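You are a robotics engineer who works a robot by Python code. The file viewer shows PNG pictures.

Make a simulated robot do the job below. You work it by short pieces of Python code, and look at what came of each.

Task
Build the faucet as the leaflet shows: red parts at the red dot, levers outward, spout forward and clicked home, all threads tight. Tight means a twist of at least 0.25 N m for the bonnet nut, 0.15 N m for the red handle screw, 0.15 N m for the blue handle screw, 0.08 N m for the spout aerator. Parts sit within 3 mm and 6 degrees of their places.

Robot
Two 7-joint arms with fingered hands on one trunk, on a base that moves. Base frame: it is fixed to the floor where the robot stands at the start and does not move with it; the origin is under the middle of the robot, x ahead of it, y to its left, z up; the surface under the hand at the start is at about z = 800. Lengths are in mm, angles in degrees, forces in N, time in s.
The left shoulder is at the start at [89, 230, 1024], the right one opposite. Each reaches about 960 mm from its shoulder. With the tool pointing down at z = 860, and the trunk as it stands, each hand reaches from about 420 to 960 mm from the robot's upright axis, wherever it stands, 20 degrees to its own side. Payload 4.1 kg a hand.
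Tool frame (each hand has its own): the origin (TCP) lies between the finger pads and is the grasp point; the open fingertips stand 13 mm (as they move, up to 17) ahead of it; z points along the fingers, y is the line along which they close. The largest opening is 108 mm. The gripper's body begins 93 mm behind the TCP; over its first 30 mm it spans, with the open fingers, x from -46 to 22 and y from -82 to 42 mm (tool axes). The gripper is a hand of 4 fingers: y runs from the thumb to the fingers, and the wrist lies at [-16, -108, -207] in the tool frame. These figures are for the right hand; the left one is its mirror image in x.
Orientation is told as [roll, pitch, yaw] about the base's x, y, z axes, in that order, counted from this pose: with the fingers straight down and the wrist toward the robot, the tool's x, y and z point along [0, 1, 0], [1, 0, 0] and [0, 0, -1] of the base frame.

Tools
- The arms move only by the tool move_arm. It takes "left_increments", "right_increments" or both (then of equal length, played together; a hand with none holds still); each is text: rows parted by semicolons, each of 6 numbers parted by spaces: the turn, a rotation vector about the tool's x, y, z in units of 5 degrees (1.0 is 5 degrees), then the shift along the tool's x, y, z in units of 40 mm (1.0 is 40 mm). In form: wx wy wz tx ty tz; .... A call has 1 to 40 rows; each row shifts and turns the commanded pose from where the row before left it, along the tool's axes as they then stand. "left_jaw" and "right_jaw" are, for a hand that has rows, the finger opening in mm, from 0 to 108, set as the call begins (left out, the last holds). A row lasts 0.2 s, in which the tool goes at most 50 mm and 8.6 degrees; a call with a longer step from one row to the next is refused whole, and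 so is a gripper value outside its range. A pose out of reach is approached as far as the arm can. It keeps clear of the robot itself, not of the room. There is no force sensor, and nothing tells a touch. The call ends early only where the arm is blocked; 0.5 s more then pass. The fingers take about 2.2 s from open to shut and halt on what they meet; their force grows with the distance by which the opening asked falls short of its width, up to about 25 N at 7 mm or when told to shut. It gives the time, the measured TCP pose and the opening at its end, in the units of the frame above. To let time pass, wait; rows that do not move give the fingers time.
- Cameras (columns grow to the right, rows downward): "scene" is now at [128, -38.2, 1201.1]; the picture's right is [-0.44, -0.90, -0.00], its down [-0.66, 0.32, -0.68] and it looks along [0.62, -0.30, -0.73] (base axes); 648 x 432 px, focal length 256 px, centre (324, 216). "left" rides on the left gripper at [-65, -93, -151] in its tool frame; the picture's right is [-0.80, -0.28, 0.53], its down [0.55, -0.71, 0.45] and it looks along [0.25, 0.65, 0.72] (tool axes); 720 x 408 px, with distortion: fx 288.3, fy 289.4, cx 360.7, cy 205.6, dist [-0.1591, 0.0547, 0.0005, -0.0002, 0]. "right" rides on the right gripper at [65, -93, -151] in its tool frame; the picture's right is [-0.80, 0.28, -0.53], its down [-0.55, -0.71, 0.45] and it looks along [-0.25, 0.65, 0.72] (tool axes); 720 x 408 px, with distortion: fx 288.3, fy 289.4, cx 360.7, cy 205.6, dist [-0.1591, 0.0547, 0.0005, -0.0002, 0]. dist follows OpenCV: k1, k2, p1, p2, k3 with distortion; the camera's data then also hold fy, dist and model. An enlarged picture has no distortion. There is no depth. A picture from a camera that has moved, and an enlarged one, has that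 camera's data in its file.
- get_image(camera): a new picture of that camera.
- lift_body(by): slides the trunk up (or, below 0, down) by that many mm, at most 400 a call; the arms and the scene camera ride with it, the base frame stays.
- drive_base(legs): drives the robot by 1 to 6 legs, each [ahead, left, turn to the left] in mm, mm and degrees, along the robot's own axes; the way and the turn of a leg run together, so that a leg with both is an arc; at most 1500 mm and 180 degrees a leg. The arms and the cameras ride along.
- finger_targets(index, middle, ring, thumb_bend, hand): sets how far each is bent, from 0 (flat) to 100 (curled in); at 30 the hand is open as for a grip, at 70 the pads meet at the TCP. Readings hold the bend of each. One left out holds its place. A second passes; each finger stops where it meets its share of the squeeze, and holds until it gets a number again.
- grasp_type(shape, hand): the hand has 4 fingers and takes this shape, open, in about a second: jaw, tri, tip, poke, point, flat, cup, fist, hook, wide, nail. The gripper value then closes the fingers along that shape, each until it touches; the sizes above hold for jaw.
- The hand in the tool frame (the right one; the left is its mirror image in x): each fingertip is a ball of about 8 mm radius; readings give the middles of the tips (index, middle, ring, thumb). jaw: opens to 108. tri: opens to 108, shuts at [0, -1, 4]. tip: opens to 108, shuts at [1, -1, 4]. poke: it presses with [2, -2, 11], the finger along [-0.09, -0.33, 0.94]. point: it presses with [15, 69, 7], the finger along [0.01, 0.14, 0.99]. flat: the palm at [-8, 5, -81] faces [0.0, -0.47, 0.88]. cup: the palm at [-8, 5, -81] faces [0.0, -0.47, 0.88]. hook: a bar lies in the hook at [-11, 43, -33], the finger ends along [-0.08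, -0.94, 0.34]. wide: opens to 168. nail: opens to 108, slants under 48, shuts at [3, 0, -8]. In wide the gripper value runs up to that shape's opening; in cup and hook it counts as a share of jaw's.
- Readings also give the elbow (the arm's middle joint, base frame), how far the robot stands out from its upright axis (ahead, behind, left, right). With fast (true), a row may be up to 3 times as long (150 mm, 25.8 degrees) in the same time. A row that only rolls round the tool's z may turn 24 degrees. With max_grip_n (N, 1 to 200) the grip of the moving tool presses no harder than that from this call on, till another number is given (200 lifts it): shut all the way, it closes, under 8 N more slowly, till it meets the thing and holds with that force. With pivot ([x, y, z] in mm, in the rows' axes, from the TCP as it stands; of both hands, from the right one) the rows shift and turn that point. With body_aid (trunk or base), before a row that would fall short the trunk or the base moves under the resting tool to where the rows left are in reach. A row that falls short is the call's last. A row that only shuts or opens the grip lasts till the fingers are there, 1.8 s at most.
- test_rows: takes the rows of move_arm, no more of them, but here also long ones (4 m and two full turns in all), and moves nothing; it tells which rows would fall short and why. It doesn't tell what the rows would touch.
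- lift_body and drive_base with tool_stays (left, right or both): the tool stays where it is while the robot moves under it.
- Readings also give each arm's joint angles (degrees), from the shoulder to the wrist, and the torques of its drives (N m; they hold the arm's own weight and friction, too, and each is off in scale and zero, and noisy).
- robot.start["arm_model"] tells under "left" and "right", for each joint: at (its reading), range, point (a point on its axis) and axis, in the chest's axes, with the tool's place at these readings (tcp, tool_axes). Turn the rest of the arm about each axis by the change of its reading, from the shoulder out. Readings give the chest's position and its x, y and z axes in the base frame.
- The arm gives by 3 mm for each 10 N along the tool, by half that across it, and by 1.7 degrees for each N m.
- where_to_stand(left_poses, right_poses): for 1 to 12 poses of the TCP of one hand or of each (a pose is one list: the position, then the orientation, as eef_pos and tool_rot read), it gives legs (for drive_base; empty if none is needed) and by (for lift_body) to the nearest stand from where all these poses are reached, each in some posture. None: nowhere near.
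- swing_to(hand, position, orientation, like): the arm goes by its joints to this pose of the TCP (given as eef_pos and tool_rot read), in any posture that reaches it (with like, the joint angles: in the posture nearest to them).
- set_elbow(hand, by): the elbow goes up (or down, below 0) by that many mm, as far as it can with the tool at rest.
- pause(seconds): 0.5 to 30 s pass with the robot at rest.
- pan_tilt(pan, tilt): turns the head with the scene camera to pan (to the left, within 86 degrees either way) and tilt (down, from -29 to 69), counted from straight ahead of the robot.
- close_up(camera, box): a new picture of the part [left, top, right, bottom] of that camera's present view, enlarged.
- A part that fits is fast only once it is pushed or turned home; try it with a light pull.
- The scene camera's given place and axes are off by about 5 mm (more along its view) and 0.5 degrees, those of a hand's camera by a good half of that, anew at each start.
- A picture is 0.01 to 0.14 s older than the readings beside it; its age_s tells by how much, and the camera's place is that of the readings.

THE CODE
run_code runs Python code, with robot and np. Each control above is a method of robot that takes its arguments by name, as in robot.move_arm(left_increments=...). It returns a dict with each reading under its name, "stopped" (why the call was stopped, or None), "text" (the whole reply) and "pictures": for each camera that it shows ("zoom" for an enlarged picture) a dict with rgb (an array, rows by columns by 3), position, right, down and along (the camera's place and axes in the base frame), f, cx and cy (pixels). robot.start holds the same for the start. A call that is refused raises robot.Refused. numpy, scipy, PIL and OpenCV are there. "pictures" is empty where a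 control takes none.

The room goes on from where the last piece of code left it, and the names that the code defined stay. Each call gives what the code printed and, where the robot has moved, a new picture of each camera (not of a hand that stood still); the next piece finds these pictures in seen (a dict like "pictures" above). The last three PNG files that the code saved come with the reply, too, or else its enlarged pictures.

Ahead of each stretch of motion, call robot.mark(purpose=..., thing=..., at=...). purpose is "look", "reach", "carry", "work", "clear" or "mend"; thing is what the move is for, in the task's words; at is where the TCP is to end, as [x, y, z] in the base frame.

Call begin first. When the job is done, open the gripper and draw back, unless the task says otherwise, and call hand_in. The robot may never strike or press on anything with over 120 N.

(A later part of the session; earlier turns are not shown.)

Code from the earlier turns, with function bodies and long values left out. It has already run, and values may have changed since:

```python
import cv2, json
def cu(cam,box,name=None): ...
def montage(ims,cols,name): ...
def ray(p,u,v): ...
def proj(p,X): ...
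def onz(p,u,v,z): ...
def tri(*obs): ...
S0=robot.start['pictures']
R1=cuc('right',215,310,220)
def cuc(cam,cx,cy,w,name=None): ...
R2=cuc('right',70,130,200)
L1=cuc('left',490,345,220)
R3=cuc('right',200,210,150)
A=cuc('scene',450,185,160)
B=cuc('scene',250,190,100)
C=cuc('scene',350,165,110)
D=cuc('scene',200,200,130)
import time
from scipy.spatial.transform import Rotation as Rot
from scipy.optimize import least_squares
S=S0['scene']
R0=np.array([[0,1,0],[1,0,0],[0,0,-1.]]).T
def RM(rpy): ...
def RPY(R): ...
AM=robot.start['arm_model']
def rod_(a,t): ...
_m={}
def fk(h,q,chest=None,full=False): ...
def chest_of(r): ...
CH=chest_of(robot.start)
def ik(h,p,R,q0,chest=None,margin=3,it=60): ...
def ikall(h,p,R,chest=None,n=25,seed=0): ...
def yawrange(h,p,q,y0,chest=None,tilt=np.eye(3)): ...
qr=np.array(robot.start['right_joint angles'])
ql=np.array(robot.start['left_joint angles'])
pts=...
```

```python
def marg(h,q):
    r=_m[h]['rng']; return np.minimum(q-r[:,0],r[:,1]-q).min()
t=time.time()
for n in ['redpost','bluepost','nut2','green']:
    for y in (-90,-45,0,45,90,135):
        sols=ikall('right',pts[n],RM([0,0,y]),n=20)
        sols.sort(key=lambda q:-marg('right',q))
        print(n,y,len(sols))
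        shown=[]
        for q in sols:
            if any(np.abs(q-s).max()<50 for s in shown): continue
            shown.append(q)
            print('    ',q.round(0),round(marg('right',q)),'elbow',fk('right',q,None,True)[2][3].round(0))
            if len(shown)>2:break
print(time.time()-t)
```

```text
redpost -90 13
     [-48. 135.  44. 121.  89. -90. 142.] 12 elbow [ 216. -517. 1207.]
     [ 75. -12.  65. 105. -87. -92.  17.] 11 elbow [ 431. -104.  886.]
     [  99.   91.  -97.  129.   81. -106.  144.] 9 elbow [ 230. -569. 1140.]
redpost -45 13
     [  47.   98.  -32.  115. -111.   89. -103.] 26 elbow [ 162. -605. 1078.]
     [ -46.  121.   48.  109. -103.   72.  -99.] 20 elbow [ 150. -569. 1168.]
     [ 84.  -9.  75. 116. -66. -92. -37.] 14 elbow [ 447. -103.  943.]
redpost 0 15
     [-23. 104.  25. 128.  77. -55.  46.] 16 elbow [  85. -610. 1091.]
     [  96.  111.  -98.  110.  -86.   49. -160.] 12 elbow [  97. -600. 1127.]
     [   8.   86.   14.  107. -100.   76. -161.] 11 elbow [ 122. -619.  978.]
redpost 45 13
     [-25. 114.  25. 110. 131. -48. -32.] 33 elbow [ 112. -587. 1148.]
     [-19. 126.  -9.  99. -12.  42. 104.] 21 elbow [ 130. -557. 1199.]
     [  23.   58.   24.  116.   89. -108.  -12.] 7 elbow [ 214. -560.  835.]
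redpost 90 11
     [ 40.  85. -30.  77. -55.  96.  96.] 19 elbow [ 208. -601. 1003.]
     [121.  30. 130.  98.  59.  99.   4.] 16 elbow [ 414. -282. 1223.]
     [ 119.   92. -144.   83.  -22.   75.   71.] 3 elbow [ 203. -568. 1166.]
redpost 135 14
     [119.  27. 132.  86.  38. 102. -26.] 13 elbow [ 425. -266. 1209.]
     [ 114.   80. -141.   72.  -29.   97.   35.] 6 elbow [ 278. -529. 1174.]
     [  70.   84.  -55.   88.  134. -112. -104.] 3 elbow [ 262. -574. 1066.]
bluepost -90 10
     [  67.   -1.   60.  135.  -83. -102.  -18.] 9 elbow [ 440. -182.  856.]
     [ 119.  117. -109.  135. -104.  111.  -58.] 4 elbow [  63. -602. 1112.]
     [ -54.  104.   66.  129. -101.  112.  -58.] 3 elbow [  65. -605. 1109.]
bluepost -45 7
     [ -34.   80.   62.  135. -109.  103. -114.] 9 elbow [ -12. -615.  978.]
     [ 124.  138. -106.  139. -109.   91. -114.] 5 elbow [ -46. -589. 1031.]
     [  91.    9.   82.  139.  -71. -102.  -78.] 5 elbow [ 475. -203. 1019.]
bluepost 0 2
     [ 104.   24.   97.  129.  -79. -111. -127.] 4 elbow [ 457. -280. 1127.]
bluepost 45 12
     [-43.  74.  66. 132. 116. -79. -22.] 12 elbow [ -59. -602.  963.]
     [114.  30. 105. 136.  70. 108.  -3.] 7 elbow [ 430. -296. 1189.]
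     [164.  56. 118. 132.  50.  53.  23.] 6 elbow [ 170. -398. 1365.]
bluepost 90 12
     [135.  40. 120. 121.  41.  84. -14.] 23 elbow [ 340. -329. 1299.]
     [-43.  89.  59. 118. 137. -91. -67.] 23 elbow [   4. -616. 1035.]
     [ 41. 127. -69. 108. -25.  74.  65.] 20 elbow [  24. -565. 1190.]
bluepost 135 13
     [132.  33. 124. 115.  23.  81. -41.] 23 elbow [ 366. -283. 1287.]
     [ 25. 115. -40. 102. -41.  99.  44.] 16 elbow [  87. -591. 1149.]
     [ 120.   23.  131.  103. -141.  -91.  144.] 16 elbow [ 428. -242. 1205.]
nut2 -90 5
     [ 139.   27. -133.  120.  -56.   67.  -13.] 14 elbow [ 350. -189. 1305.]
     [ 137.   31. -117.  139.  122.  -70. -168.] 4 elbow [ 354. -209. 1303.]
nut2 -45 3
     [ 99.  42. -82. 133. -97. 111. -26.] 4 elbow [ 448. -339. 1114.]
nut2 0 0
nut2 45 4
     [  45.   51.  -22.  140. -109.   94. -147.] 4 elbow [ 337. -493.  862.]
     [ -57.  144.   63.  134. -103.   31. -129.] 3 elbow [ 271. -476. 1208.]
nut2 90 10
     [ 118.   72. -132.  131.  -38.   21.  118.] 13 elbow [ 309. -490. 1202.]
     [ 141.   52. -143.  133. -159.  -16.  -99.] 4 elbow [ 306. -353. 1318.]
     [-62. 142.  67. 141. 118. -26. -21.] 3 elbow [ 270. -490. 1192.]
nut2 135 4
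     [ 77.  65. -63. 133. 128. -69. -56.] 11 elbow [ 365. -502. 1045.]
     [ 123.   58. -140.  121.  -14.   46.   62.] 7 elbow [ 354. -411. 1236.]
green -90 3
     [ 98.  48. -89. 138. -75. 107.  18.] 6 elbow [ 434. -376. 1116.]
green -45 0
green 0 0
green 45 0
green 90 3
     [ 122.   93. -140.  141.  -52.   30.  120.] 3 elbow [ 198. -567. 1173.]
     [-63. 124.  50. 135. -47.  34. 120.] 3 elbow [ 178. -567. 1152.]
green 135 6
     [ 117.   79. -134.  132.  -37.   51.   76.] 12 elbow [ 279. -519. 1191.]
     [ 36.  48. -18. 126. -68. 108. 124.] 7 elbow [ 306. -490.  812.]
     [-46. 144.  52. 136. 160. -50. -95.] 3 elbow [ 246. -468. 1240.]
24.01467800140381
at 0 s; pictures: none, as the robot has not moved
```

```python
def brod(a,t):
    K=np.array([[0,-a[2],a[1]],[a[2],0,-a[0]],[-a[1],a[0],0]])
    return np.eye(3)+np.sin(t)[:,None,None]*K+(1-np.cos(t))[:,None,None]*(K@K)
def bfk(h,Q):
    m=_m[h]; N=len(Q); R=np.tile(np.eye(3),(N,1,1)); t=np.zeros((N,3)); P=np.zeros((N,7,3)); Ax=np.zeros((N,7,3))
    for i in range(7):
        P[:,i]=R@m['pt'][i]+t; Ax[:,i]=R@m['ax'][i]
        R=R@brod(m['ax'][i],np.radians(Q[:,i]-m['at'][i])); t=P[:,i]-R@m['pt'][i]
    return R@m['tcp']+t,R@m['R'],P,Ax
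def bik(h,p,R,Q,it=40,margin=2,ns=0.15):
    # p,R in chest frame
    m=_m[h]; Q=np.array(Q,float); lo=m['rng'][:,0]+margin; hi=m['rng'][:,1]-margin; mid=(lo+hi)/2; half=(hi-lo)/2
    for k in range(it):
        pp,RR,P,Ax=bfk(h,Q)
        e=np.concatenate([(p-pp)/300,Rot.from_matrix(R@RR.transpose(0,2,1)).as_rotvec()],1)
        J=np.concatenate([np.cross(Ax,pp[:,None]-P)/300,Ax],2).transpose(0,2,1)
        s=(Q-mid)/half; g=-ns*s**5*(k<it-6)
        W=np.ones_like(Q)
        for _ in range(2):
            Jw=J*W[:,None,:]
            dq=(Jw.transpose(0,2,1)@np.linalg.solve(Jw@Jw.transpose(0,2,1)+1e-3*np.eye(6),(e-(Jw@g[...,None])[...,0])[...,None]))[...,0]+g*W
            W[((Q<=lo+1e-6)&(dq<0))|((Q>=hi-1e-6)&(dq>0))]=0
        dq*=np.minimum(1,0.4/(np.abs(dq).max(1)+1e-9))[:,None]
        Q=np.clip(Q+np.degrees(dq),lo,hi)
    pp,RR,P,Ax=bfk(h,Q)
    e=np.concatenate([(p-pp)/300,Rot.from_matrix(R@RR.transpose(0,2,1)).as_rotvec()],1)
    ok=np.linalg.norm(e,axis=1)<4e-3
    mg=np.minimum(Q-m['rng'][:,0],m['rng'][:,1]-Q).min(1)
    return Q,ok,mg,P
def Rz(d): return rod_([0,0,1],np.radians(d))
def Rx(d): return rod_([1,0,0],np.radians(d))
def Ry(d): return rod_([0,1,0],np.radians(d))
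def stand(bx,by,hd,L): return (np.array([bx,by,993.5+L])+Rz(hd)@np.array([3.7,-1.3,0]),Rz(hd))
def toch(ch,p,R): return (np.array(p,float)-ch[0])@ch[1], ch[1].T@R
yaws=np.arange(-120,181,15)
def table(h,ch,plist,seed,mm=8):
    P=[];Rr=[]
    for p in plist:
        for y in yaws:
            a,b=toch(ch,p,RM([0,0,y]));P.append(a);Rr.append(b)
    Q,ok,mg,PP=bik(h,np.array(P),np.array(Rr),np.tile(seed,(len(P),1)),it=50)
    return Q.reshape(len(plist),-1,7),(ok&(mg>=mm)).reshape(len(plist),-1),PP[:,3].reshape(len(plist),-1,3)
seedA=np.array([40,85,-30,85,-55,60,100.])
names=list(pts)
t=time.time()
for st in [(0,0,0,0),(0,0,0,250),(-150,-150,0,0),(-150,-150,0,150),(-150,-150,0,300),(-100,-100,0,200),(-200,-100,0,150),(-100,0,0,250)]:
    Q,ok,E=table('right',stand(*st),[pts[n] for n in names],seedA)
    print(st)
    for n,o in zip(names,ok): print('  %9s'%n,''.join('#' if x else '.' for x in o))
print(yaws,time.time()-t)
```

```text
(0, 0, 0, 0)
    redpost #..###...#########...
        mid .#.......#########...
   bluepost ............######...
         w1 .............#####...
         w3 #............########
       nut1 #..............######
       nut2 #.............#######
        aer #..............######
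       knob #...............#####
      green #..............######
       lev2 ..............#######
(0, 0, 0, 250)
    redpost #.......#############
        mid #.......#############
   bluepost #......##..##########
         w1 ............####.....
         w3 #..........##########
       nut1 #............########
       nut2 #..........##########
        aer #...........#########
       knob #............########
      green #..........##########
       lev2 #........############
(-150, -150, 0, 0)
    redpost #..........######....
        mid #..........########..
   bluepost #..........##########
         w1 .....................
         w3 ............###......
       nut1 ..............#####..
       nut2 #............########
        aer ..............#######
       knob #..............######
      green #............########
       lev2 #............########
(-150, -150, 0, 150)
    redpost #.........#########..
        mid #..........##########
   bluepost #..........##########
         w1 .....................
         w3 ....#.......##.......
       nut1 .............#####...
       nut2 #...........#########
        aer #............########
       knob #.............#######
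      green #...........#########
       lev2 #..........##########
(-150, -150, 0, 300)
    redpost #........#.#######...
        mid #........############
   bluepost #........############
         w1 .....................
         w3 ...........#.........
       nut1 .............###.....
       nut2 #...........#########
        aer ............########.
       knob .............########
      green #...........#########
       lev2 #..........##########
(-100, -100, 0, 200)
    redpost #........#.##########
        mid #........#.##########
   bluepost #..........##########
         w1 .....................
         w3 ..#........#####.....
       nut1 .............########
       nut2 #...........#########
        aer #...........#########
       knob #............########
      green #..........##########
       lev2 #.........###########
(-200, -100, 0, 150)
    redpost ##........######.....
        mid #.........###########
   bluepost #..........##########
         w1 .....................
         w3 ...........##........
       nut1 .............####....
       nut2 #...........#########
        aer #............########
       knob #............########
      green #..........##########
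       lev2 #.........###########
(-100, 0, 0, 250)
    redpost #.......#.###########
        mid #.......#############
   bluepost #.......#############
         w1 ......#....##........
         w3 .#........######.....
       nut1 #...........#########
       nut2 #..........##########
        aer #...........#########
       knob #............########
      green #.........###########
       lev2 #........############
[-120 -105  -90  -75  -60  -45  -30  -15    0   15   30   45   60   75   90  105  120  135  150  165  180] 2.085007667541504
at 0 s; pictures: none, as the robot has not moved
```

```python
def zoomat(cam,pic,X,w=None):
    u,v=proj(pic,X)
    return cuc(cam,u,v,w or (108 if cam=='scene' else 120))
P0=dict(redpost=(513,-467,860),mid=(421,-477,865),bluepost=(325,-489,860),w1=(653,116,820),w2=(650,40,820),w3=(611,-87,811),bell1=(560,118,835),bell2=(553,44,835),ring=(567,-31,815),
 nut1=(423,73,820),nut2=(396,-116,820),red=(422,4,845),blue=(524,-192,840),rod=(402,-76,850),aer=(348,5,818),knob=(282,50,820),green=(319,-192,815),bluescr=(391,-224,815),redscr=(674,-85,820),lev1=(405,-300,812),lev2=(300,-320,812))
Z0={n:zoomat('scene',S,X,60) for n,X in P0.items()}
ZR0={};ZL0={}
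for n,X in P0.items():
    for cam,Z in (('right',ZR0),('left',ZL0)):
        u,v=proj(S0[cam],X)
        if 5<u<715 and 5<v<403 and (np.array(X)-S0[cam]['position'])@S0[cam]['along']>250: Z[n]=zoomat(cam,S0[cam],X,80)
print(list(ZR0),list(ZL0))
montage([Z0[n]['rgb'] for n in ['red','blue','nut1','nut2']],2,'a.png')
montage([Z0[n]['rgb'] for n in ['aer','knob','green','bluescr']],2,'b.png')
montage([Z0[n]['rgb'] for n in ['redscr','rod','w3','w2']],2,'c.png')
```

```text
['redpost', 'mid', 'w3', 'blue', 'redscr', 'lev1'] ['w1', 'w2', 'w3', 'ring', 'blue', 'redscr']
at 0 s; pictures: a.png, b.png, c.png
```

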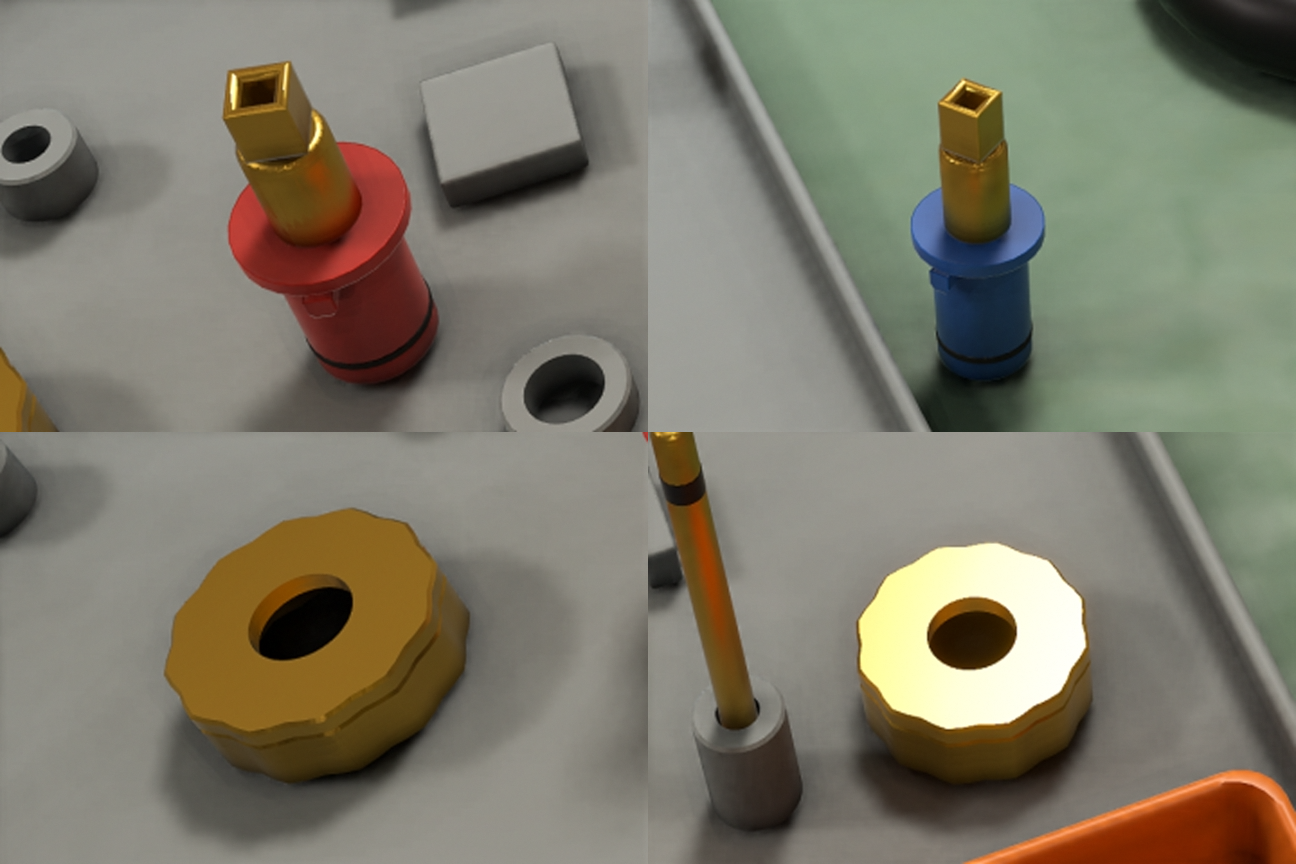

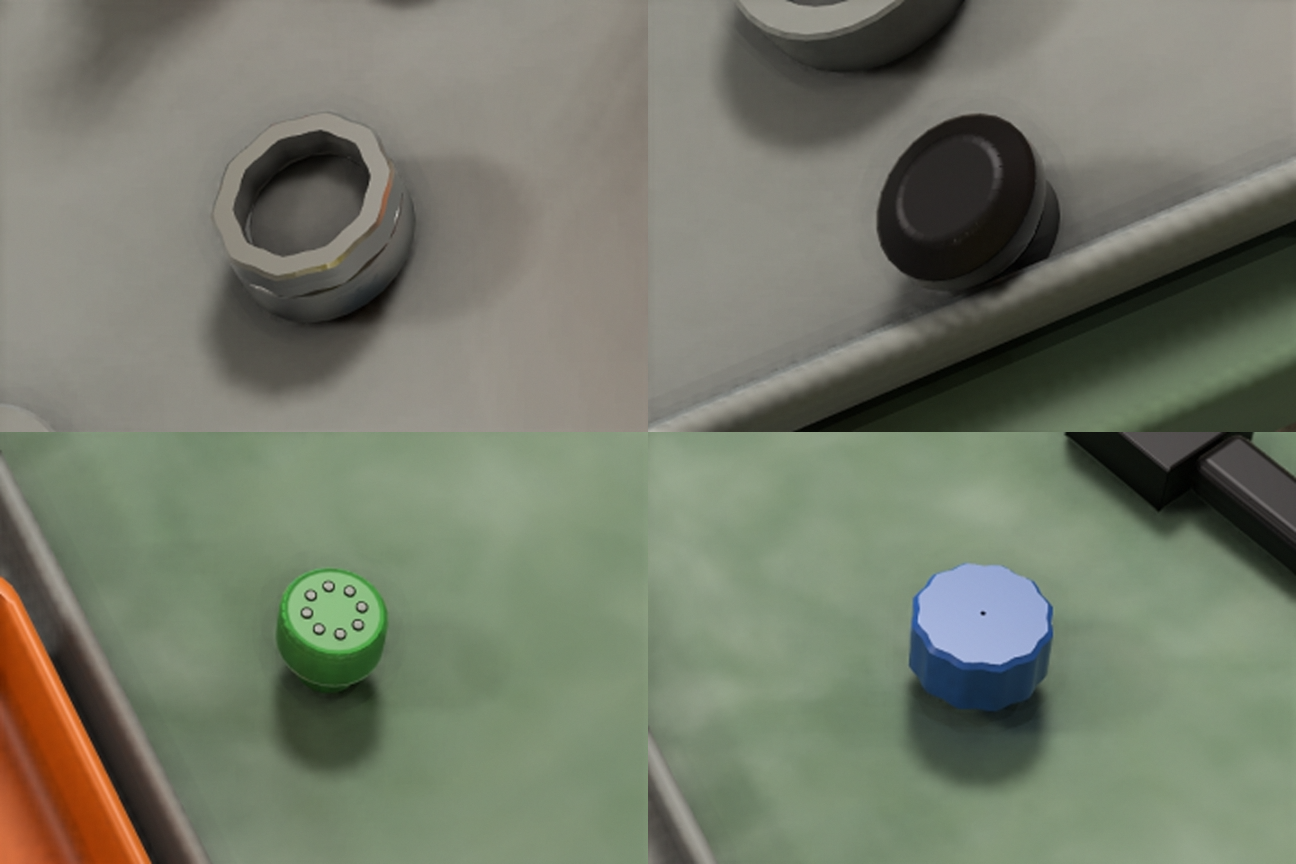

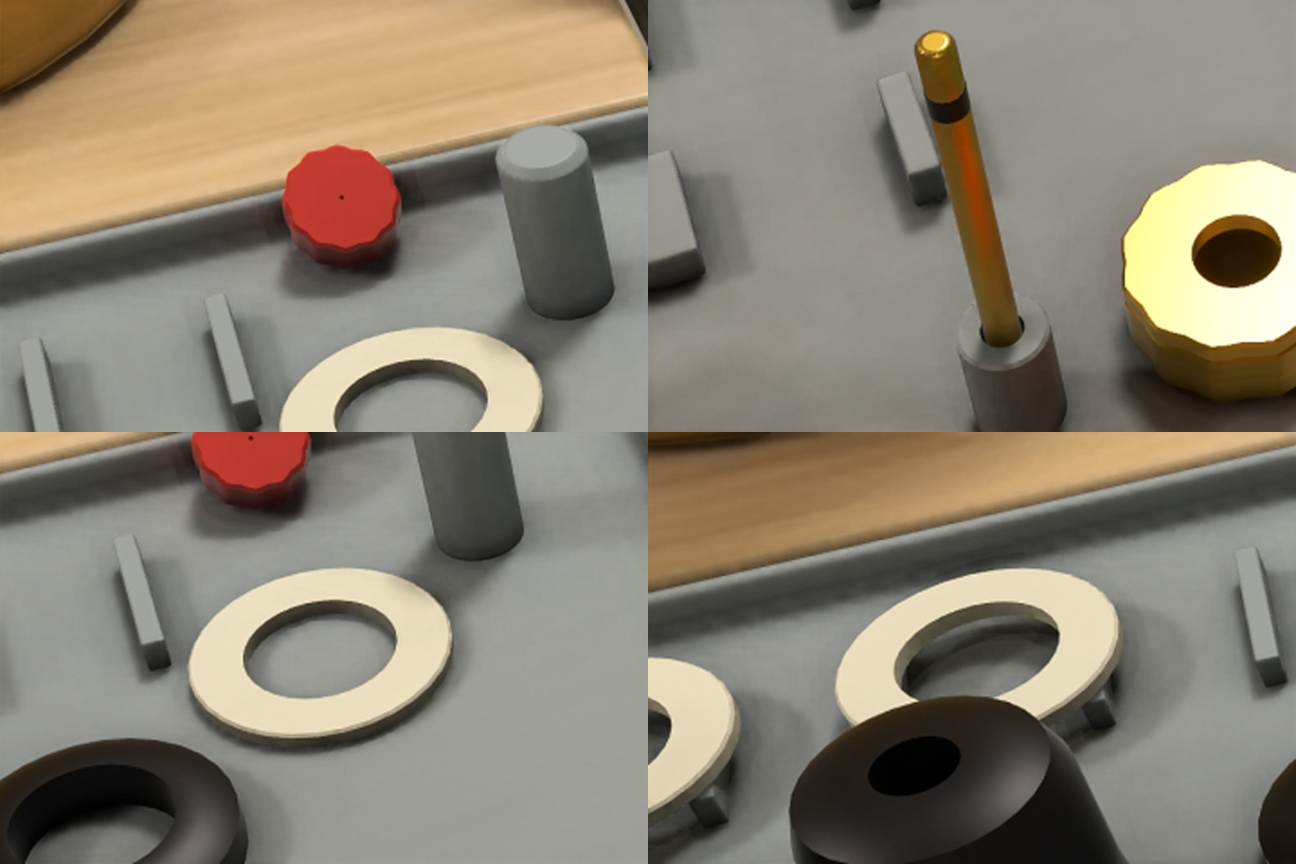

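```python
poses=[[653,116,815,0,0,75],[423,73,815,0,0,105],[348,5,815,0,0,105],[282,50,815,0,0,120],[319,-192,815,0,0,90],[513,-467,845,0,0,75],[513,-467,930,0,0,160],[513,-467,930,0,0,20],[325,-489,930,0,0,170],[325,-489,930,0,0,20]]
r=robot.where_to_stand(right_poses=poses); print(r['text'])
for p in poses: print(p,robot.where_to_stand(right_poses=[p])['text'][:200].replace('\n',' '))
for st in [(0,0,0,150),(0,0,0,200),(0,0,0,250),(0,0,0,300),(-60,0,0,200)]:
    Q,ok,E=table('right',stand(*st),[pts[n] for n in names],seedA)
    print(st)
    for n,o,q,e in zip(names,ok,Q,E): print('  %9s'%n,''.join('#' if x else '.' for x in o),q[15].round(0),e[15].round(0))
```

```text
legs: [[0.0, 0.0, 15.0]]
by: 0.0
[653, 116, 815, 0, 0, 75] legs: [[0.0, 0.0, 15.0]] by: 0.0
[423, 73, 815, 0, 0, 105] legs: [] by: 0.0
[348, 5, 815, 0, 0, 105] legs: [] by: 0.0
[282, 50, 815, 0, 0, 120] legs: [] by: 0.0
[319, -192, 815, 0, 0, 90] legs: [] by: 0.0
[513, -467, 845, 0, 0, 75] legs: [] by: 0.0
[513, -467, 930, 0, 0, 160] legs: [[0.0, 0.0, 15.0]] by: 0.0
[513, -467, 930, 0, 0, 20] legs: [] by: 0.0
[325, -489, 930, 0, 0, 170] legs: [] by: 0.0
[325, -489, 930, 0, 0, 20] legs: [] by: 0.0
(0, 0, 0, 150)
    redpost #....###..########### [ 47.  83. -62.  74. -49.  85.  69.] [ 226. -592.    1.]
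        mid #.......############# [ 25.  94. -46.  90. -47.  79.  67.] [ 141. -615.   28.]
   bluepost #.......############# [ -7. 114. -36. 104. -31.  65.  49.] [  92. -595.  138.]
         w1 .............####.... [ 74.  14. -71.  42. -66.  66. 105.] [ 457. -215.  -88.]
         w3 #..........########## [ 63.  43. -70.  71. -65.  66. 103.] [ 411. -411.  -91.]
       nut1 #............######## [ 63.  33. -71. 102. -91.  56. 147.] [ 427. -356. -116.]
       nut2 #...........######### [ 51.  62. -67. 116. -81.  55. 128.] [ 319. -524.  -85.]
        aer #............######## [  48.   40.  -59.  120. -101.   66.  153.] [ 366. -420. -175.]
       knob #.............####### [  33.   21.  -47.  126. -117.   88.  158.] [ 307. -333. -289.]
      green #............######## [ 34.  76. -57. 128. -80.  54. 121.] [ 218. -587.  -68.]
       lev2 #...........######### [ 12.  89. -41. 122. -65.  56.  93.] [ 124. -618.  -15.]
(0, 0, 0, 200)
    redpost #.........########### [ 43.  80. -61.  72. -51.  82.  66.] [ 230. -588.  -27.]
        mid #.....############### [ 23.  90. -48.  88. -50.  76.  65.] [ 147. -614.   -1.]
   bluepost #.......############# [ -9. 103. -30. 100. -41.  66.  55.] [  83. -615.   71.]
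         w1 ............#####.... [ 70.  11. -71.  36. -67.  65. 100.] [ 447. -201. -116.]
         w3 #..........########## [ 59.  40. -69.  67. -67.  65.  99.] [ 405. -401. -122.]
       nut1 #...........######### [ 57.  31. -70.  98. -95.  56. 143.] [ 409. -353. -158.]
       nut2 #..........########## [ 45.  59. -66. 113. -85.  54. 125.] [ 309. -518. -121.]
        aer #...........######### [  41.   38.  -59.  116. -105.   66.  147.] [ 337. -419. -214.]
       knob #............######## [  28.   23.  -50.  122. -121.   83.  151.] [ 275. -347. -307.]
      green #............######## [ 30.  72. -58. 124. -85.  53. 118.] [ 212. -581. -100.]
       lev2 #..........########## [ 12.  85. -46. 118. -70.  54.  91.] [ 129. -614.  -49.]
(0, 0, 0, 250)
    redpost #.......############# [ 40.  76. -61.  68. -53.  80.  63.] [ 235. -582.  -57.]
        mid #.......############# [ 21.  86. -49.  84. -53.  74.  63.] [ 154. -611.  -32.]
   bluepost #......##..########## [ -4.  96. -36.  97. -47.  66.  56.] [  85. -621.   21.]
         w1 ............####..... [ 68.   7. -70.  28. -67.  64.  93.] [ 434. -177. -140.]
         w3 #..........########## [ 56.  36. -68.  61. -69.  63.  94.] [ 398. -386. -152.]
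       nut1 #............######## [ 52.  29. -71.  93. -97.  54. 138.] [ 392. -349. -190.]
       nut2 #..........########## [ 41.  55. -67. 108. -87.  52. 120.] [ 298. -510. -153.]
        aer #...........######### [  37.   36.  -60.  111. -108.   63.  141.] [ 314. -417. -240.]
       knob #............######## [  23.   24.  -52.  117. -124.   78.  145.] [ 247. -356. -320.]
      green #..........########## [ 26.  68. -60. 119. -88.  51. 114.] [ 206. -573. -131.]
       lev2 #........############ [ 12.  80. -50. 112. -73.  52.  88.] [ 132. -607.  -82.]
(0, 0, 0, 300)
    redpost #.......############# [ 37.  71. -61.  63. -54.  78.  60.] [ 242. -572.  -88.]
        mid #.....############### [ 20.  81. -51.  80. -55.  72.  60.] [ 161. -605.  -65.]
   bluepost #.....############### [ -0.  90. -41.  92. -52.  65.  55.] [  90. -620.  -22.]
         w1 ............####..... [ 66.  -2. -74.  10. -60.  65.  81.] [ 414. -127. -157.]
         w3 #..........########## [ 52.  32. -68.  54. -70.  63.  89.] [ 391. -367. -180.]
       nut1 #............######## [ 49.  27. -73.  88. -98.  51. 132.] [ 377. -342. -215.]
       nut2 #..........########## [ 37.  52. -68. 102. -89.  50. 115.] [ 288. -500. -181.]
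        aer #...........######### [  34.   35.  -63.  105. -109.   59.  135.] [ 298. -414. -257.]
       knob #............######## [  21.   24.  -55.  112. -125.   72.  139.] [ 228. -363. -326.]
      green #.........########### [ 23.  64. -62. 112. -90.  49. 109.] [ 200. -562. -159.]
       lev2 #.......############# [ 12.  75. -54. 106. -75.  51.  85.] [ 136. -598. -115.]
(-60, 0, 0, 200)
    redpost #.......#.########### [ 53.  72. -69.  57. -50.  87.  63.] [ 287. -558.  -37.]
        mid #.........########### [ 37.  84. -57.  77. -51.  81.  65.] [ 200. -600.  -20.]
   bluepost #......############## [ 12.  94. -41.  92. -48.  74.  62.] [ 117. -618.   17.]
         w1 ............###...... [  89.    5. -145.   30.   22.   60.   73.] [ 457. -145.  -41.]
         w3 #..........#######... [ 63.  32. -69.  48. -64.  70.  90.] [ 428. -349. -119.]
       nut1 #...........######### [ 62.  31. -74.  87. -84.  53. 132.] [ 427. -341. -129.]
       nut2 #..........########## [ 50.  56. -68. 102. -78.  55. 117.] [ 333. -500. -115.]
        aer #...........######### [ 53.  41. -69. 106. -93.  55. 140.] [ 380. -419. -153.]
       knob #............######## [  40.   29.  -56.  113. -111.   71.  150.] [ 339. -369. -246.]
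      green #..........########## [ 36.  69. -61. 115. -79.  55. 113.] [ 246. -566. -100.]
       lev2 #.........########### [ 23.  80. -51. 109. -67.  59.  91.] [ 170. -603.  -67.]
at 0 s; pictures: scene
```

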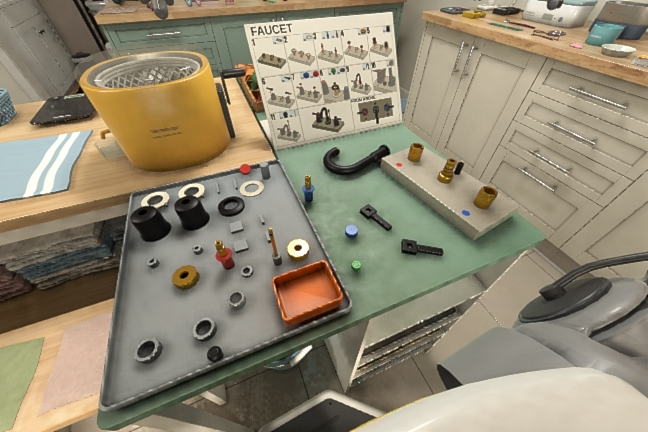

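```python
LOG=[]
def upd(r):
    global ST,CH
    ST=r; CH=chest_of(r) if 'chest position' in r else CH
    LOG.append({k:v for k,v in r.items() if k not in('pictures','text')})
    return r
def show(r=None):
    r=r or ST
    print('t',r['time_s'],'pos',r['right_eef_pos'],'rot',r['right_tool_rot'],'open',r['right_opening'],'stop',r['stopped'])
    print('  q',r['right_joint angles'],'elbow',r['right_elbow'],'chest',r['chest position'])
    print('  tips',r['right_fingertips'],'bend',r['right_bend'],'tq',r['right_joint torques'])
robot.mark(purpose='reach',thing='washer',at=[470,-522,1344])
r=upd(robot.lift_body(by=200)); print(r['text'])
S1={c:robot.get_image(camera=c)['pictures'][c] for c in ['scene','right','left']}
for c in S1: print(c,S1[c]['position'],S1[c]['along'])
```

```text
time_s: 3.0
left_eef_pos: [673.2, -33.0, 1339.1]
left_tool_rot: [0.1, 0.1, 0.0]
left_opening: 107.6
left_shape: jaw
left_bend: [30.0, 30.0, 30.0, 30.0]
left_fingertips: [[-9.4, 60.8, 4.1], [10.3, 61.8, 3.2], [28.5, 62.5, 0.3], [7.3, -60.7, 2.0]]
left_joint angles: [117.7, 34.3, -66.8, 58.0, -98.7, 92.8, -131.2]
left_joint torques: [24.45, 7.77, 11.36, -3.73, 0.57, -0.89, -0.1]
left_elbow: [416.9, 256.6, 1423.2]
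right_eef_pos: [470.2, -520.5, 1342.1]
right_tool_rot: [0.2, 0.2, 0.0]
right_opening: 107.8
right_shape: jaw
right_bend: [30.0, 30.0, 30.0, 30.0]
right_fingertips: [[9.9, 61.1, 3.8], [-10.0, 62.1, 3.9], [-28.8, 62.1, -0.1], [-7.3, -60.5, 2.0]]
right_joint angles: [17.2, 146.9, -29.5, 88.1, -21.3, 56.9, 155.3]
right_joint torques: [5.12, 13.62, 6.21, -8.69, 1.47, -0.58, -0.02]
right_elbow: [34.2, -461.9, 1504.6]
trunk travel left (down, up): [-700.0, 240.0]
robot x, y, heading: [1.1, 0.8, -0.1]
stands out: [757.0, 289.0, 330.0, 650.0]
chest position: [3.4, -1.2, 1191.8]
chest axes: [[1.0, 0.0, -0.0036], [0.0, 1.0, 0.0019], [0.0036, -0.0019, 1.0]]
head pan, tilt: [-26.0, 46.6]
scene [ 129.1  -38.7 1399.6] [ 0.62 -0.3  -0.73]
right [ 378.7 -456.8 1493.7] [ 0.65 -0.25 -0.72]
left [ 580.7  -98.1 1490.2] [ 0.65  0.25 -0.72]
at 3 s; pictures: scene, right, left
```

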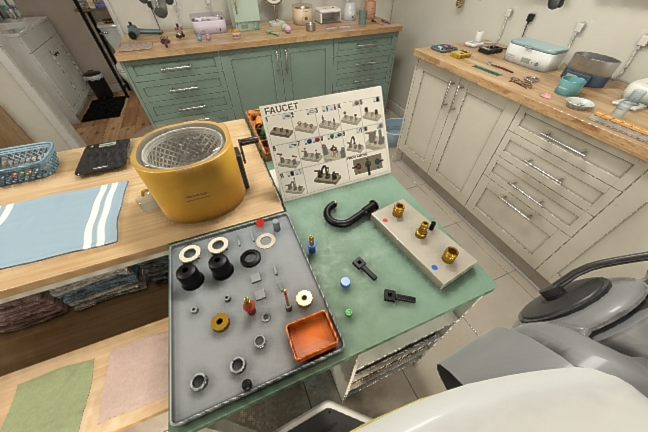

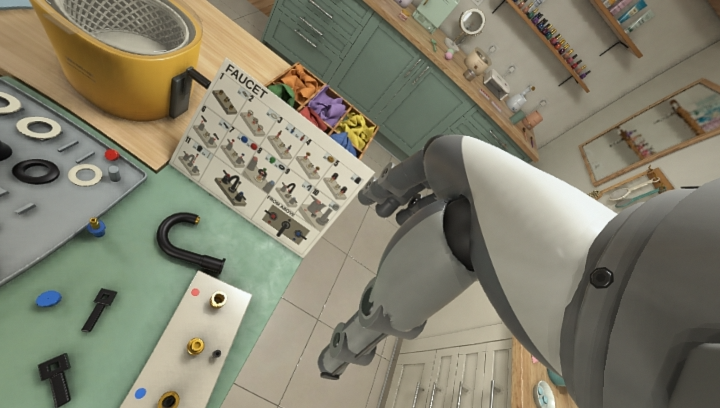

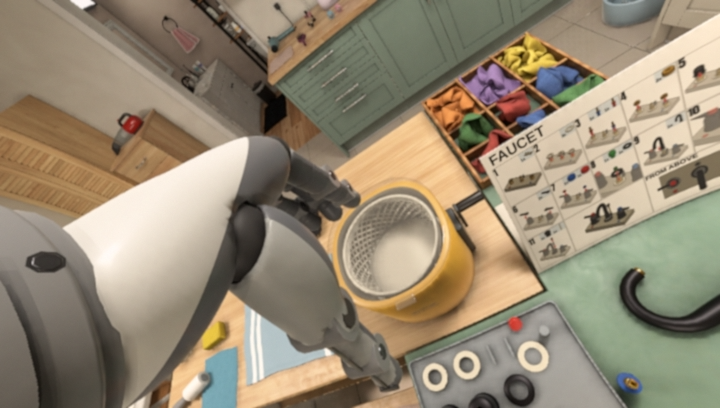

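```python
from scipy.ndimage import map_coordinates, gaussian_filter
from PIL import ImageDraw
P0.update(reddot=(509,-420,839),bluedot=(322,-441,839))
def zset(cam,pic,names,w):
    Z={}
    W,H=(648,432) if cam=='scene' else (720,408)
    for n in names:
        X=np.array(P0[n],float); u,v=proj(pic,X)
        if 5<u<W-5 and 5<v<H-5 and (X-pic['position'])@pic['along']>60: Z[n]=zoomat(cam,pic,X,w)
    return Z
Z1=zset('scene',S1['scene'],P0,60); ZR1=zset('right',S1['right'],P0,70); ZL1=zset('left',S1['left'],P0,70)
print(list(ZR1),list(ZL1))
def basis(n):
    n=np.array(n,float); n/=np.linalg.norm(n); a=np.cross([0,1,0],n) if abs(n[1])<.9 else np.cross([1,0,0],n); a/=np.linalg.norm(a); return a,np.cross(n,a)
def circ(c,r,n=(0,0,1),th=None):
    if th is None: th=np.linspace(0,2*np.pi,90,endpoint=False)
    a,b=basis(n); return np.array(c,float)+r*(np.outer(np.cos(th),a)+np.outer(np.sin(th),b))
def grads(p,s=1.2):
    if '_g' not in p:
        im=np.sqrt(p['rgb'].astype(float))*16
        p['_g']=(np.stack([gaussian_filter(im[...,k],s,order=(0,1)) for k in range(3)]),np.stack([gaussian_filter(im[...,k],s,order=(1,0)) for k in range(3)]))
    return p['_g']
def gsample(p,uv,nrm):
    gx,gy=grads(p); co=[uv[...,1]-.5,uv[...,0]-.5]
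    return np.sqrt(sum((map_coordinates(gx[k],co,order=1)*nrm[...,0]+map_coordinates(gy[k],co,order=1)*nrm[...,1])**2 for k in range(3)))
def normals(uv):
    t=np.roll(uv,-1,0)-np.roll(uv,1,0); n=np.stack([t[:,1],-t[:,0]],1); return n/np.linalg.norm(n,axis=1)[:,None]
def onplane(p,u,v,c,n):
    o,d=ray(p,u,v); n=np.array(n,float); return o+d*((np.array(c)-o)@n)/(d@n)
def fitcirc(p,c,r,n=(0,0,1),search=0,rs=(1,),w=4,mask=None,fixr=False,cap=12):
    c=np.array(c,float); a,b=basis(n); th=np.linspace(0,2*np.pi,90,endpoint=False)
    mk=np.ones(90,bool) if mask is None else mask(circ([0,0,0],1,n))
    if search:
        best=None; g=np.arange(-search,search+1,1.5); dd=np.stack(np.meshgrid(g,g),-1).reshape(-1,2)
        for s in rs:
            uv=proj(p,circ(c,r*s,n)); nr=normals(uv)[mk][::2]; uv=uv[mk][::2]
            sc=np.minimum(gsample(p,uv[None]+dd[:,None],nr[None]),cap).mean(1); k=sc.argmax()
            if best is None or sc[k]>best[0]: best=(sc[k],dd[k],s)
        c=onplane(p,*(proj(p,c)+best[1]),c,n); r*=best[2]
    for it in range(3):
        uv=proj(p,circ(c,r,n)); nr=normals(uv); ts=np.arange(-w,w+.01,.25)
        G=gsample(p,uv[:,None]+ts[None,:,None]*nr[:,None],nr[:,None]); k=G.argmax(1); g=G.max(1)
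        ok=mk&(k>0)&(k<len(ts)-1)&(g>1.5); E=uv+ts[k][:,None]*nr
        if ok.sum()<8: return dict(c=c,r=r,uv=proj(p,c),n=0,rms=9,E=E[ok],nrm=n)
        f=lambda x:(((proj(p,circ(c+x[0]*a+x[1]*b,r+(0 if fixr else x[2]),n))-E)*nr).sum(1))[ok]
        s=least_squares(f,[0,0,0],loss='cauchy',f_scale=.6); c=c+s.x[0]*a+s.x[1]*b; r+=0 if fixr else s.x[2]
    res=s.fun; return dict(c=c,r=r,uv=proj(p,c),n=int((abs(res)<1).sum()),rms=float(np.median(abs(res))),E=E[ok],nrm=n)
def draw(p,items=(),crop=None):
    im=p['rgb'].copy()
    for it in items:
        if isinstance(it,dict): it=circ(it['c'],it['r'],it['nrm'],np.linspace(0,2*np.pi,36,endpoint=False))
        for u,v in np.atleast_2d(proj(p,it)):
            if np.isfinite(u) and abs(u)<1e4 and abs(v)<1e4: cv2.circle(im,(int((u-.5)*16),int((v-.5)*16)),18,(0,255,255),-1,cv2.LINE_AA,4)
    return im
montage([Z1[n]['rgb'] for n in ['redpost','mid','bluepost','w1']],2,'a.png')
montage([ZR1[n]['rgb'] for n in ['redpost','mid','bluepost','blue']],2,'b.png')
montage([ZR1[n]['rgb'] for n in ['bluescr','lev1','lev2','redscr']],2,'c.png')
```

```text
['redpost', 'mid', 'w2', 'w3', 'ring', 'blue', 'bluescr', 'redscr', 'lev1', 'lev2', 'reddot', 'bluedot'] ['w1', 'w2', 'w3', 'ring', 'blue', 'redscr']
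Traceback (most recent call last):
  File "code14", line 57, in <module>
    montage([ZR1[n]['rgb'] for n in ['redpost','mid','bluepost','blue']],2,'b.png')
             ~~~^^^
KeyError: 'bluepost'
at 3 s; pictures: a.png
```

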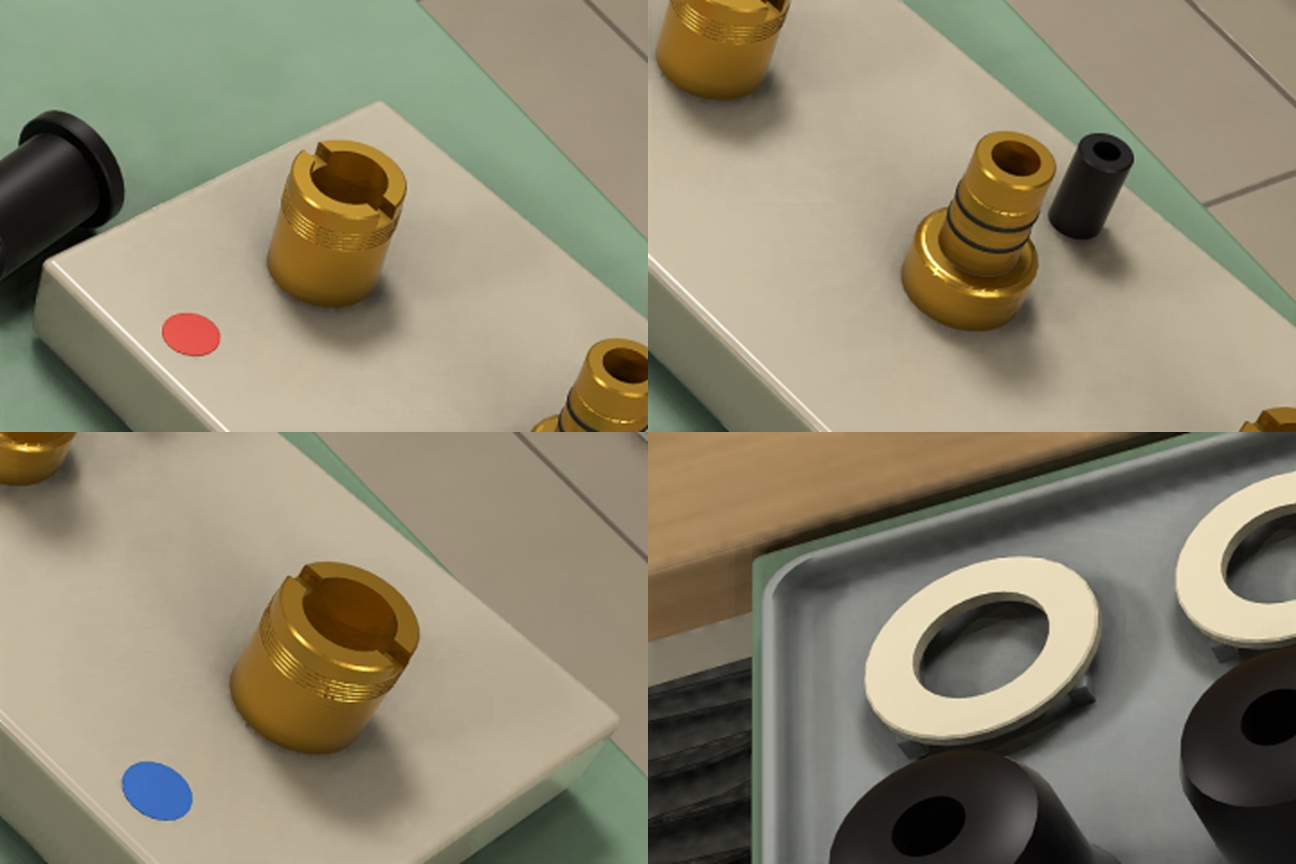

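```python
LM=dict(reddot=((509,-420,839),7),bluedot=((322,-441,839),7),midhole=((421,-477,888),6.3),guidehole=((425,-518,867),3.7),redhole=((513,-467,875),10.5),bluehole=((325,-489,875),10.5),
 w1=((653,116,821),17),w2=((649,41,821),17),w3=((611,-85,812),17),bell1=((560,118,865),7.5),bell2=((553,44,865),7.5),nut1=((423,73,826),7),nut2=((396,-116,826),7))
src=dict(reddot='redpost',bluedot='bluepost',midhole='mid',guidehole='mid',redhole='redpost',bluehole='bluepost')
VIEWS={'s0':('scene',Z0),'s1':('scene',Z1),'r0':('right',ZR0),'r1':('right',ZR1),'l0':('left',ZL0),'l1':('left',ZL1)}
def tile(p,f,sz=220):
    im=draw(p,[f]); u,v=f['uv']; R=np.abs(proj(p,circ(f['c'],f['r'],f['nrm']))-f['uv']).max()*1.6+10
    M=np.array([[sz/2/R,0,sz/2-u*sz/2/R],[0,sz/2/R,sz/2-v*sz/2/R]]); return cv2.warpAffine(im,M,(sz,sz),flags=cv2.INTER_CUBIC)
def lab(im,t): 
    im=np.ascontiguousarray(im); cv2.putText(im,t,(3,14),0,.5,(255,255,0),1,cv2.LINE_AA); return im
FIT={};T=[]
for vn,(cam,Z) in VIEWS.items():
    for n,(c,r) in LM.items():
        p=Z.get(n) or Z.get(src.get(n))
        if vn=='s0' and n=='bluedot': p=A
        if p is None: continue
        u,v=proj(p,c)
        if not(10<u<p['rgb'].shape[1]-10 and 10<v<p['rgb'].shape[0]-10): continue
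        f=fitcirc(p,c,r,search=36,rs=(.92,1,1.08)); FIT[vn,n]=(p,f)
        T.append(lab(tile(p,f,180),'%s %s %.1f'%(vn,n,f['r'])))
montage(T[:28],7,'a.png'); montage(T[28:],7,'b.png')
```

```text
at 3 s; pictures: a.png, b.png
```

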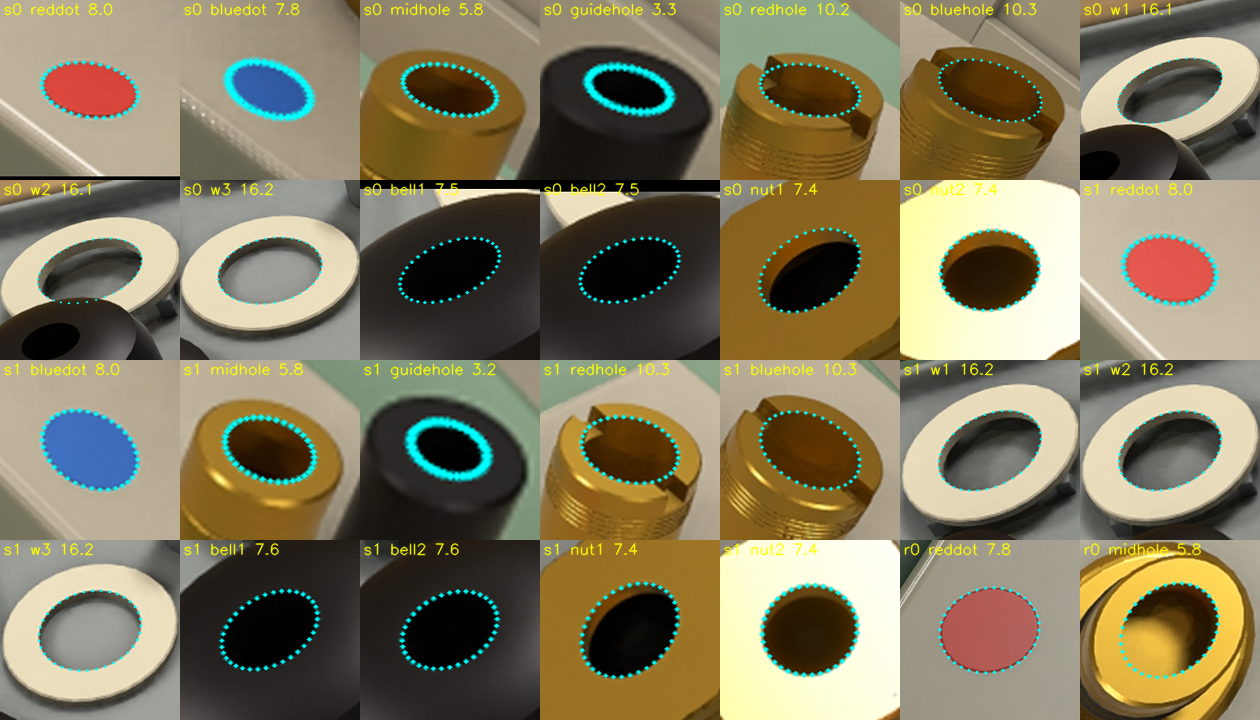

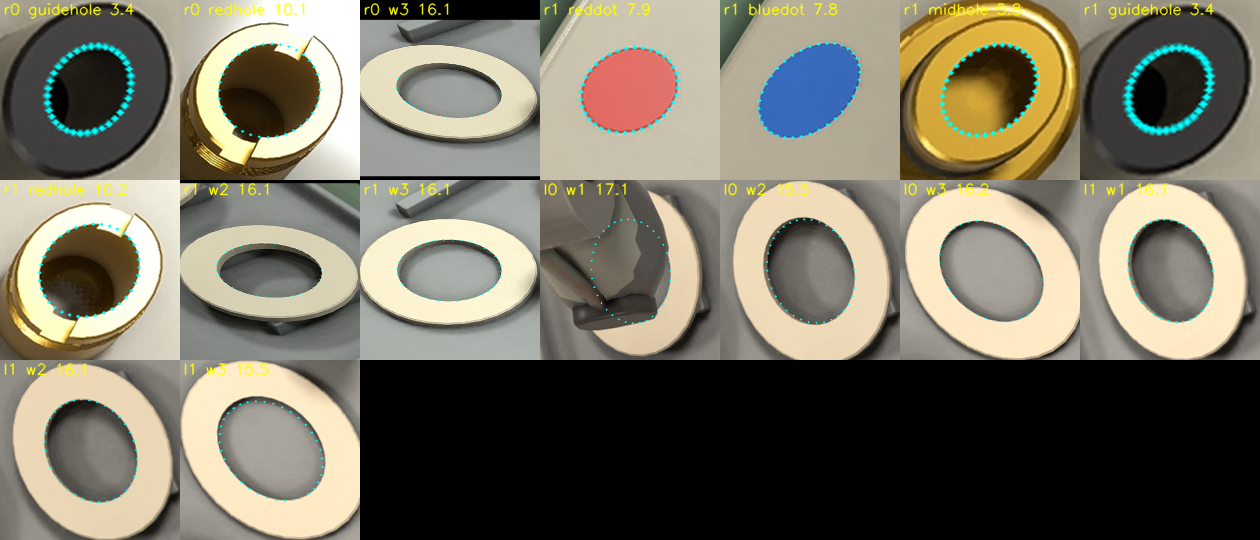

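```python
def camR(p): 
    U,_,Vt=np.linalg.svd(np.stack([p['right'],p['down'],p['along']],1)); return U@Vt
VP={}  # view -> (cam, position, R)
OBS={} # (view,lm) -> (x,y,sigma)
def addobs(vn,cam,p,n,uv,sig=0.5):
    VP.setdefault(vn,(cam,np.array(p['position'],float),camR(p)))
    o,d=ray(p,*uv); c=np.linalg.solve(np.stack([p['right'],p['down'],p['along']],1),d)
    OBS[vn,n]=(c[0]/c[2],c[1]/c[2],np.hypot(sig/p['f'],1.5e-4))
for (vn,n),(p,f) in FIT.items():
    if (vn,n) in [('l0','w1'),('l0','w2'),('l1','w3')]: continue
    addobs(vn,VIEWS[vn][0],p,n,f['uv'])
X={n:np.array(c,float) for n,(c,r) in LM.items()}
EQ=[('reddot','bluedot'),('redhole','bluehole'),('w1','w2'),('bell1','bell2'),('nut1','nut2')]
MT={c:np.zeros(6) for c in ['scene','right','left']}; VN={}
MS=dict(scene=np.array([3,3,5,.5,.5,.5]),right=np.array([2,2,3,.3,.3,.3]),left=np.array([2,2,3,.3,.3,.3]))
VS=np.array([.7,.7,.7,.06,.06,.06])
def vpose(vn,mt=None,nz=None):
    cam,t,R=VP[vn]; m=(MT if mt is None else mt)[cam]; z=VN.get(vn,np.zeros(6)) if nz is None else nz
    return t+R@m[:3]+z[:3], R@Rot.from_rotvec(np.radians(m[3:]+z[3:])).as_matrix()
def BA(verbose=True,extra=None):
    vs=sorted({v for v,_ in OBS}); ls=sorted({l for _,l in OBS}); cs=list(MT)
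    x0=np.r_[np.concatenate([MT[c] for c in cs]),np.concatenate([VN.get(v,np.zeros(6)) for v in vs]),np.concatenate([X[l] for l in ls])]
    keys=list(OBS); vi=np.array([vs.index(k[0]) for k in keys]); li=np.array([ls.index(k[1]) for k in keys]); O=np.array([OBS[k] for k in keys])
    ci=np.array([cs.index(VP[v][0]) for v in vs]); T0=np.array([VP[v][1] for v in vs]); RR0=np.array([VP[v][2] for v in vs]); L0=np.array([X[l] for l in ls])
    ms=np.array([MS[c] for c in cs])
    def un(x): return x[:18].reshape(3,6),x[18:18+6*len(vs)].reshape(-1,6),x[18+6*len(vs):].reshape(-1,3)
    def f(x):
        m,z,L=un(x); t=T0+(RR0@m[ci,:3,None])[...,0]+z[:,:3]; R=RR0@Rot.from_rotvec(np.radians(m[ci,3:]+z[:,3:])).as_matrix()
        c=((L[li]-t[vi])[:,None,:]@R[vi])[:,0]; e=((c[:,:2]/c[:,2:]-O[:,:2])/O[:,2:]).ravel()
        e=np.sign(e)*np.sqrt(2*4*np.log1p(e*e/8))
        eq=[(L[ls.index(a),2]-L[ls.index(b),2])/.1 for a,b in EQ if a in ls and b in ls]
        return np.r_[e,(m/ms).ravel(),(z/VS).ravel(),((L-L0)/30).ravel(),eq,extra(dict(zip(ls,L))) if extra else []]
    s=least_squares(f,x0,method='lm'); m,z,L=un(s.x)
    for c,a in zip(cs,m): MT[c]=a
    for v,a in zip(vs,z): VN[v]=a
    for l,a in zip(ls,L): X[l]=a
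    sd=np.sqrt(np.diag(np.linalg.inv(s.jac.T@s.jac))); sm,sz,sl=un(sd)
    e=s.fun[:2*len(keys)].reshape(-1,2)
    if verbose:
        for c,a,b in zip(cs,m,sm): print(c,a,'+-',b)
        for v,a in zip(vs,z): print('  view',v,a)
        for l,a,b in zip(ls,L,sl): print('  ',l,a,'+-',b)
    print('rms',np.sqrt((e**2).mean()),'bad',[(k,ee.round(1)) for k,ee in zip(keys,e) if np.abs(ee).max()>2.5])
BA()
def cor(p,cam,vn=None):
    # picture with corrected pose
    q={k:v for k,v in p.items()}; R=camR(p); m=MT[cam]; z=VN.get(vn,np.zeros(6))
    q['position']=np.array(p['position'])+R@m[:3]+z[:3]; R2=R@Rot.from_rotvec(np.radians(m[3:]+z[3:])).as_matrix()
    q['right'],q['down'],q['along']=R2.T; return q
```

```text
scene [-2.02  1.57  2.72 -0.04 -0.45 -0.15] +- [2.01 1.98 2.29 0.11 0.17 0.15]
right [ 1.    0.01 -2.31 -0.01 -0.23  0.02] +- [1.61 1.65 2.26 0.16 0.16 0.15]
left [ 0.59 -0.21 -0.13  0.15  0.1  -0.09] +- [1.81 1.7  2.2  0.21 0.2  0.22]
  view l0 [-0.18  0.   -0.01 -0.01  0.01  0.  ]
  view l1 [ 0.17 -0.08 -0.01  0.02 -0.   -0.01]
  view r0 [ 0.64 -0.42  0.   -0.    0.07  0.01]
  view r1 [-0.69  0.35  0.15  0.   -0.08 -0.01]
  view s0 [-0.09  0.29  0.31  0.01 -0.01 -0.  ]
  view s1 [ 0.12 -0.18 -0.41 -0.01  0.   -0.  ]
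   bell1 [569.37 125.34 859.97] +- [2.34 2.26 2.59]
   bell2 [565.22  50.67 859.96] +- [2.24 2.11 2.59]
   bluedot [ 324.82 -437.63  832.92] +- [2.01 1.86 2.57]
   bluehole [ 329.86 -485.35  868.4 ] +- [2.04 1.92 2.53]
   guidehole [ 428.37 -517.04  860.3 ] +- [2.09 1.93 2.56]
   midhole [ 424.01 -475.49  882.33] +- [2.01 1.85 2.49]
   nut1 [428.51  80.06 821.84] +- [2.19 2.12 2.66]
   nut2 [ 398.13 -110.91  821.84] +- [1.98 1.86 2.66]
   reddot [ 512.96 -417.86  832.9 ] +- [2.04 1.89 2.57]
   redhole [ 518.03 -465.51  868.4 ] +- [2.06 1.91 2.53]
   w1 [653.73 120.98 818.16] +- [2.42 2.39 2.69]
   w2 [649.59  46.32 818.16] +- [2.33 2.24 2.68]
   w3 [612.09 -79.27 809.82] +- [2.13 2.04 2.64]
rms 0.14341890031096202 bad []
at 3 s; pictures: none, as the robot has not moved
```

```python
C0={n:cor(p,'scene','s0') for n,p in Z0.items()}; C1={n:cor(p,'scene','s1') for n,p in Z1.items()}
CR1={n:cor(p,'right','r1') for n,p in ZR1.items()}; CR0={n:cor(p,'right','r0') for n,p in ZR0.items()}
def rings(c,prof,n=(0,0,1),N=48): return [circ(np.array(c)+dz*np.array(n),r,n,np.linspace(0,2*np.pi,N,endpoint=False)) for dz,r in prof]
def big(p,c,half,items=(),sz=432):
    u,v=proj(p,c); R=half*p['f']/((np.array(c)-p['position'])@p['along']); k=sz/2/R
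    M=np.array([[k,0,sz/2-u*k+(k-1)/2],[0,k,sz/2-v*k+(k-1)/2]])
    q=dict(p); q.pop('_g',None); q.update(rgb=cv2.warpAffine(p['rgb'],M,(sz,sz),flags=cv2.INTER_CUBIC),f=p['f']*k,cx=(p['cx']-u)*k+sz/2,cy=(p['cy']-v)*k+sz/2)
    q['img']=draw(q,items); return q
T=[]
for C_ in (C0,C1):
    T.append(big(C_['w3'],X['w3'],40,rings(X['w3'],[(0,27.3),(-4,27.3),(-4,16.2)]))['img'])
    T.append(big(C_['redpost'],X['redhole']-[0,0,15],36,rings(X['redhole'],[(0,14.5),(-35.5,15.5)]))['img'])
    T.append(big(C_['mid'],X['midhole']-[0,0,22],42,rings(X['midhole'],[(0,9.5),(-49.5,15.5),(-36,15.5)]))['img'])
montage(T,3,'a.png')
Sc0=cor(S0['scene'],'scene','s0'); Sc1=cor(S1['scene'],'scene','s1')
print('spinner base front',onz(Sc1,197,222,803),'rim front',tri((Sc0,150,86),(Sc1,180,158)))
print('leaflet top l',tri((Sc0,244,21),(Sc1,259,105)),'top r',tri((Sc0,392,12),(Sc1,382,86)))
```

```text
spinner base front [781.46  92.44 803.  ] rim front (array([885.08,  65.36, 967.84]), [4.489720416121746, 4.489720416121875])
leaflet top l (array([ 886.66, -187.65, 1072.81]), [0.627467535163112, 0.6274675351628359]) top r (array([ 870.65, -604.26, 1063.82]), [1.8907223625143805, 1.8907223625143552])
at 3 s; pictures: a.png
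```

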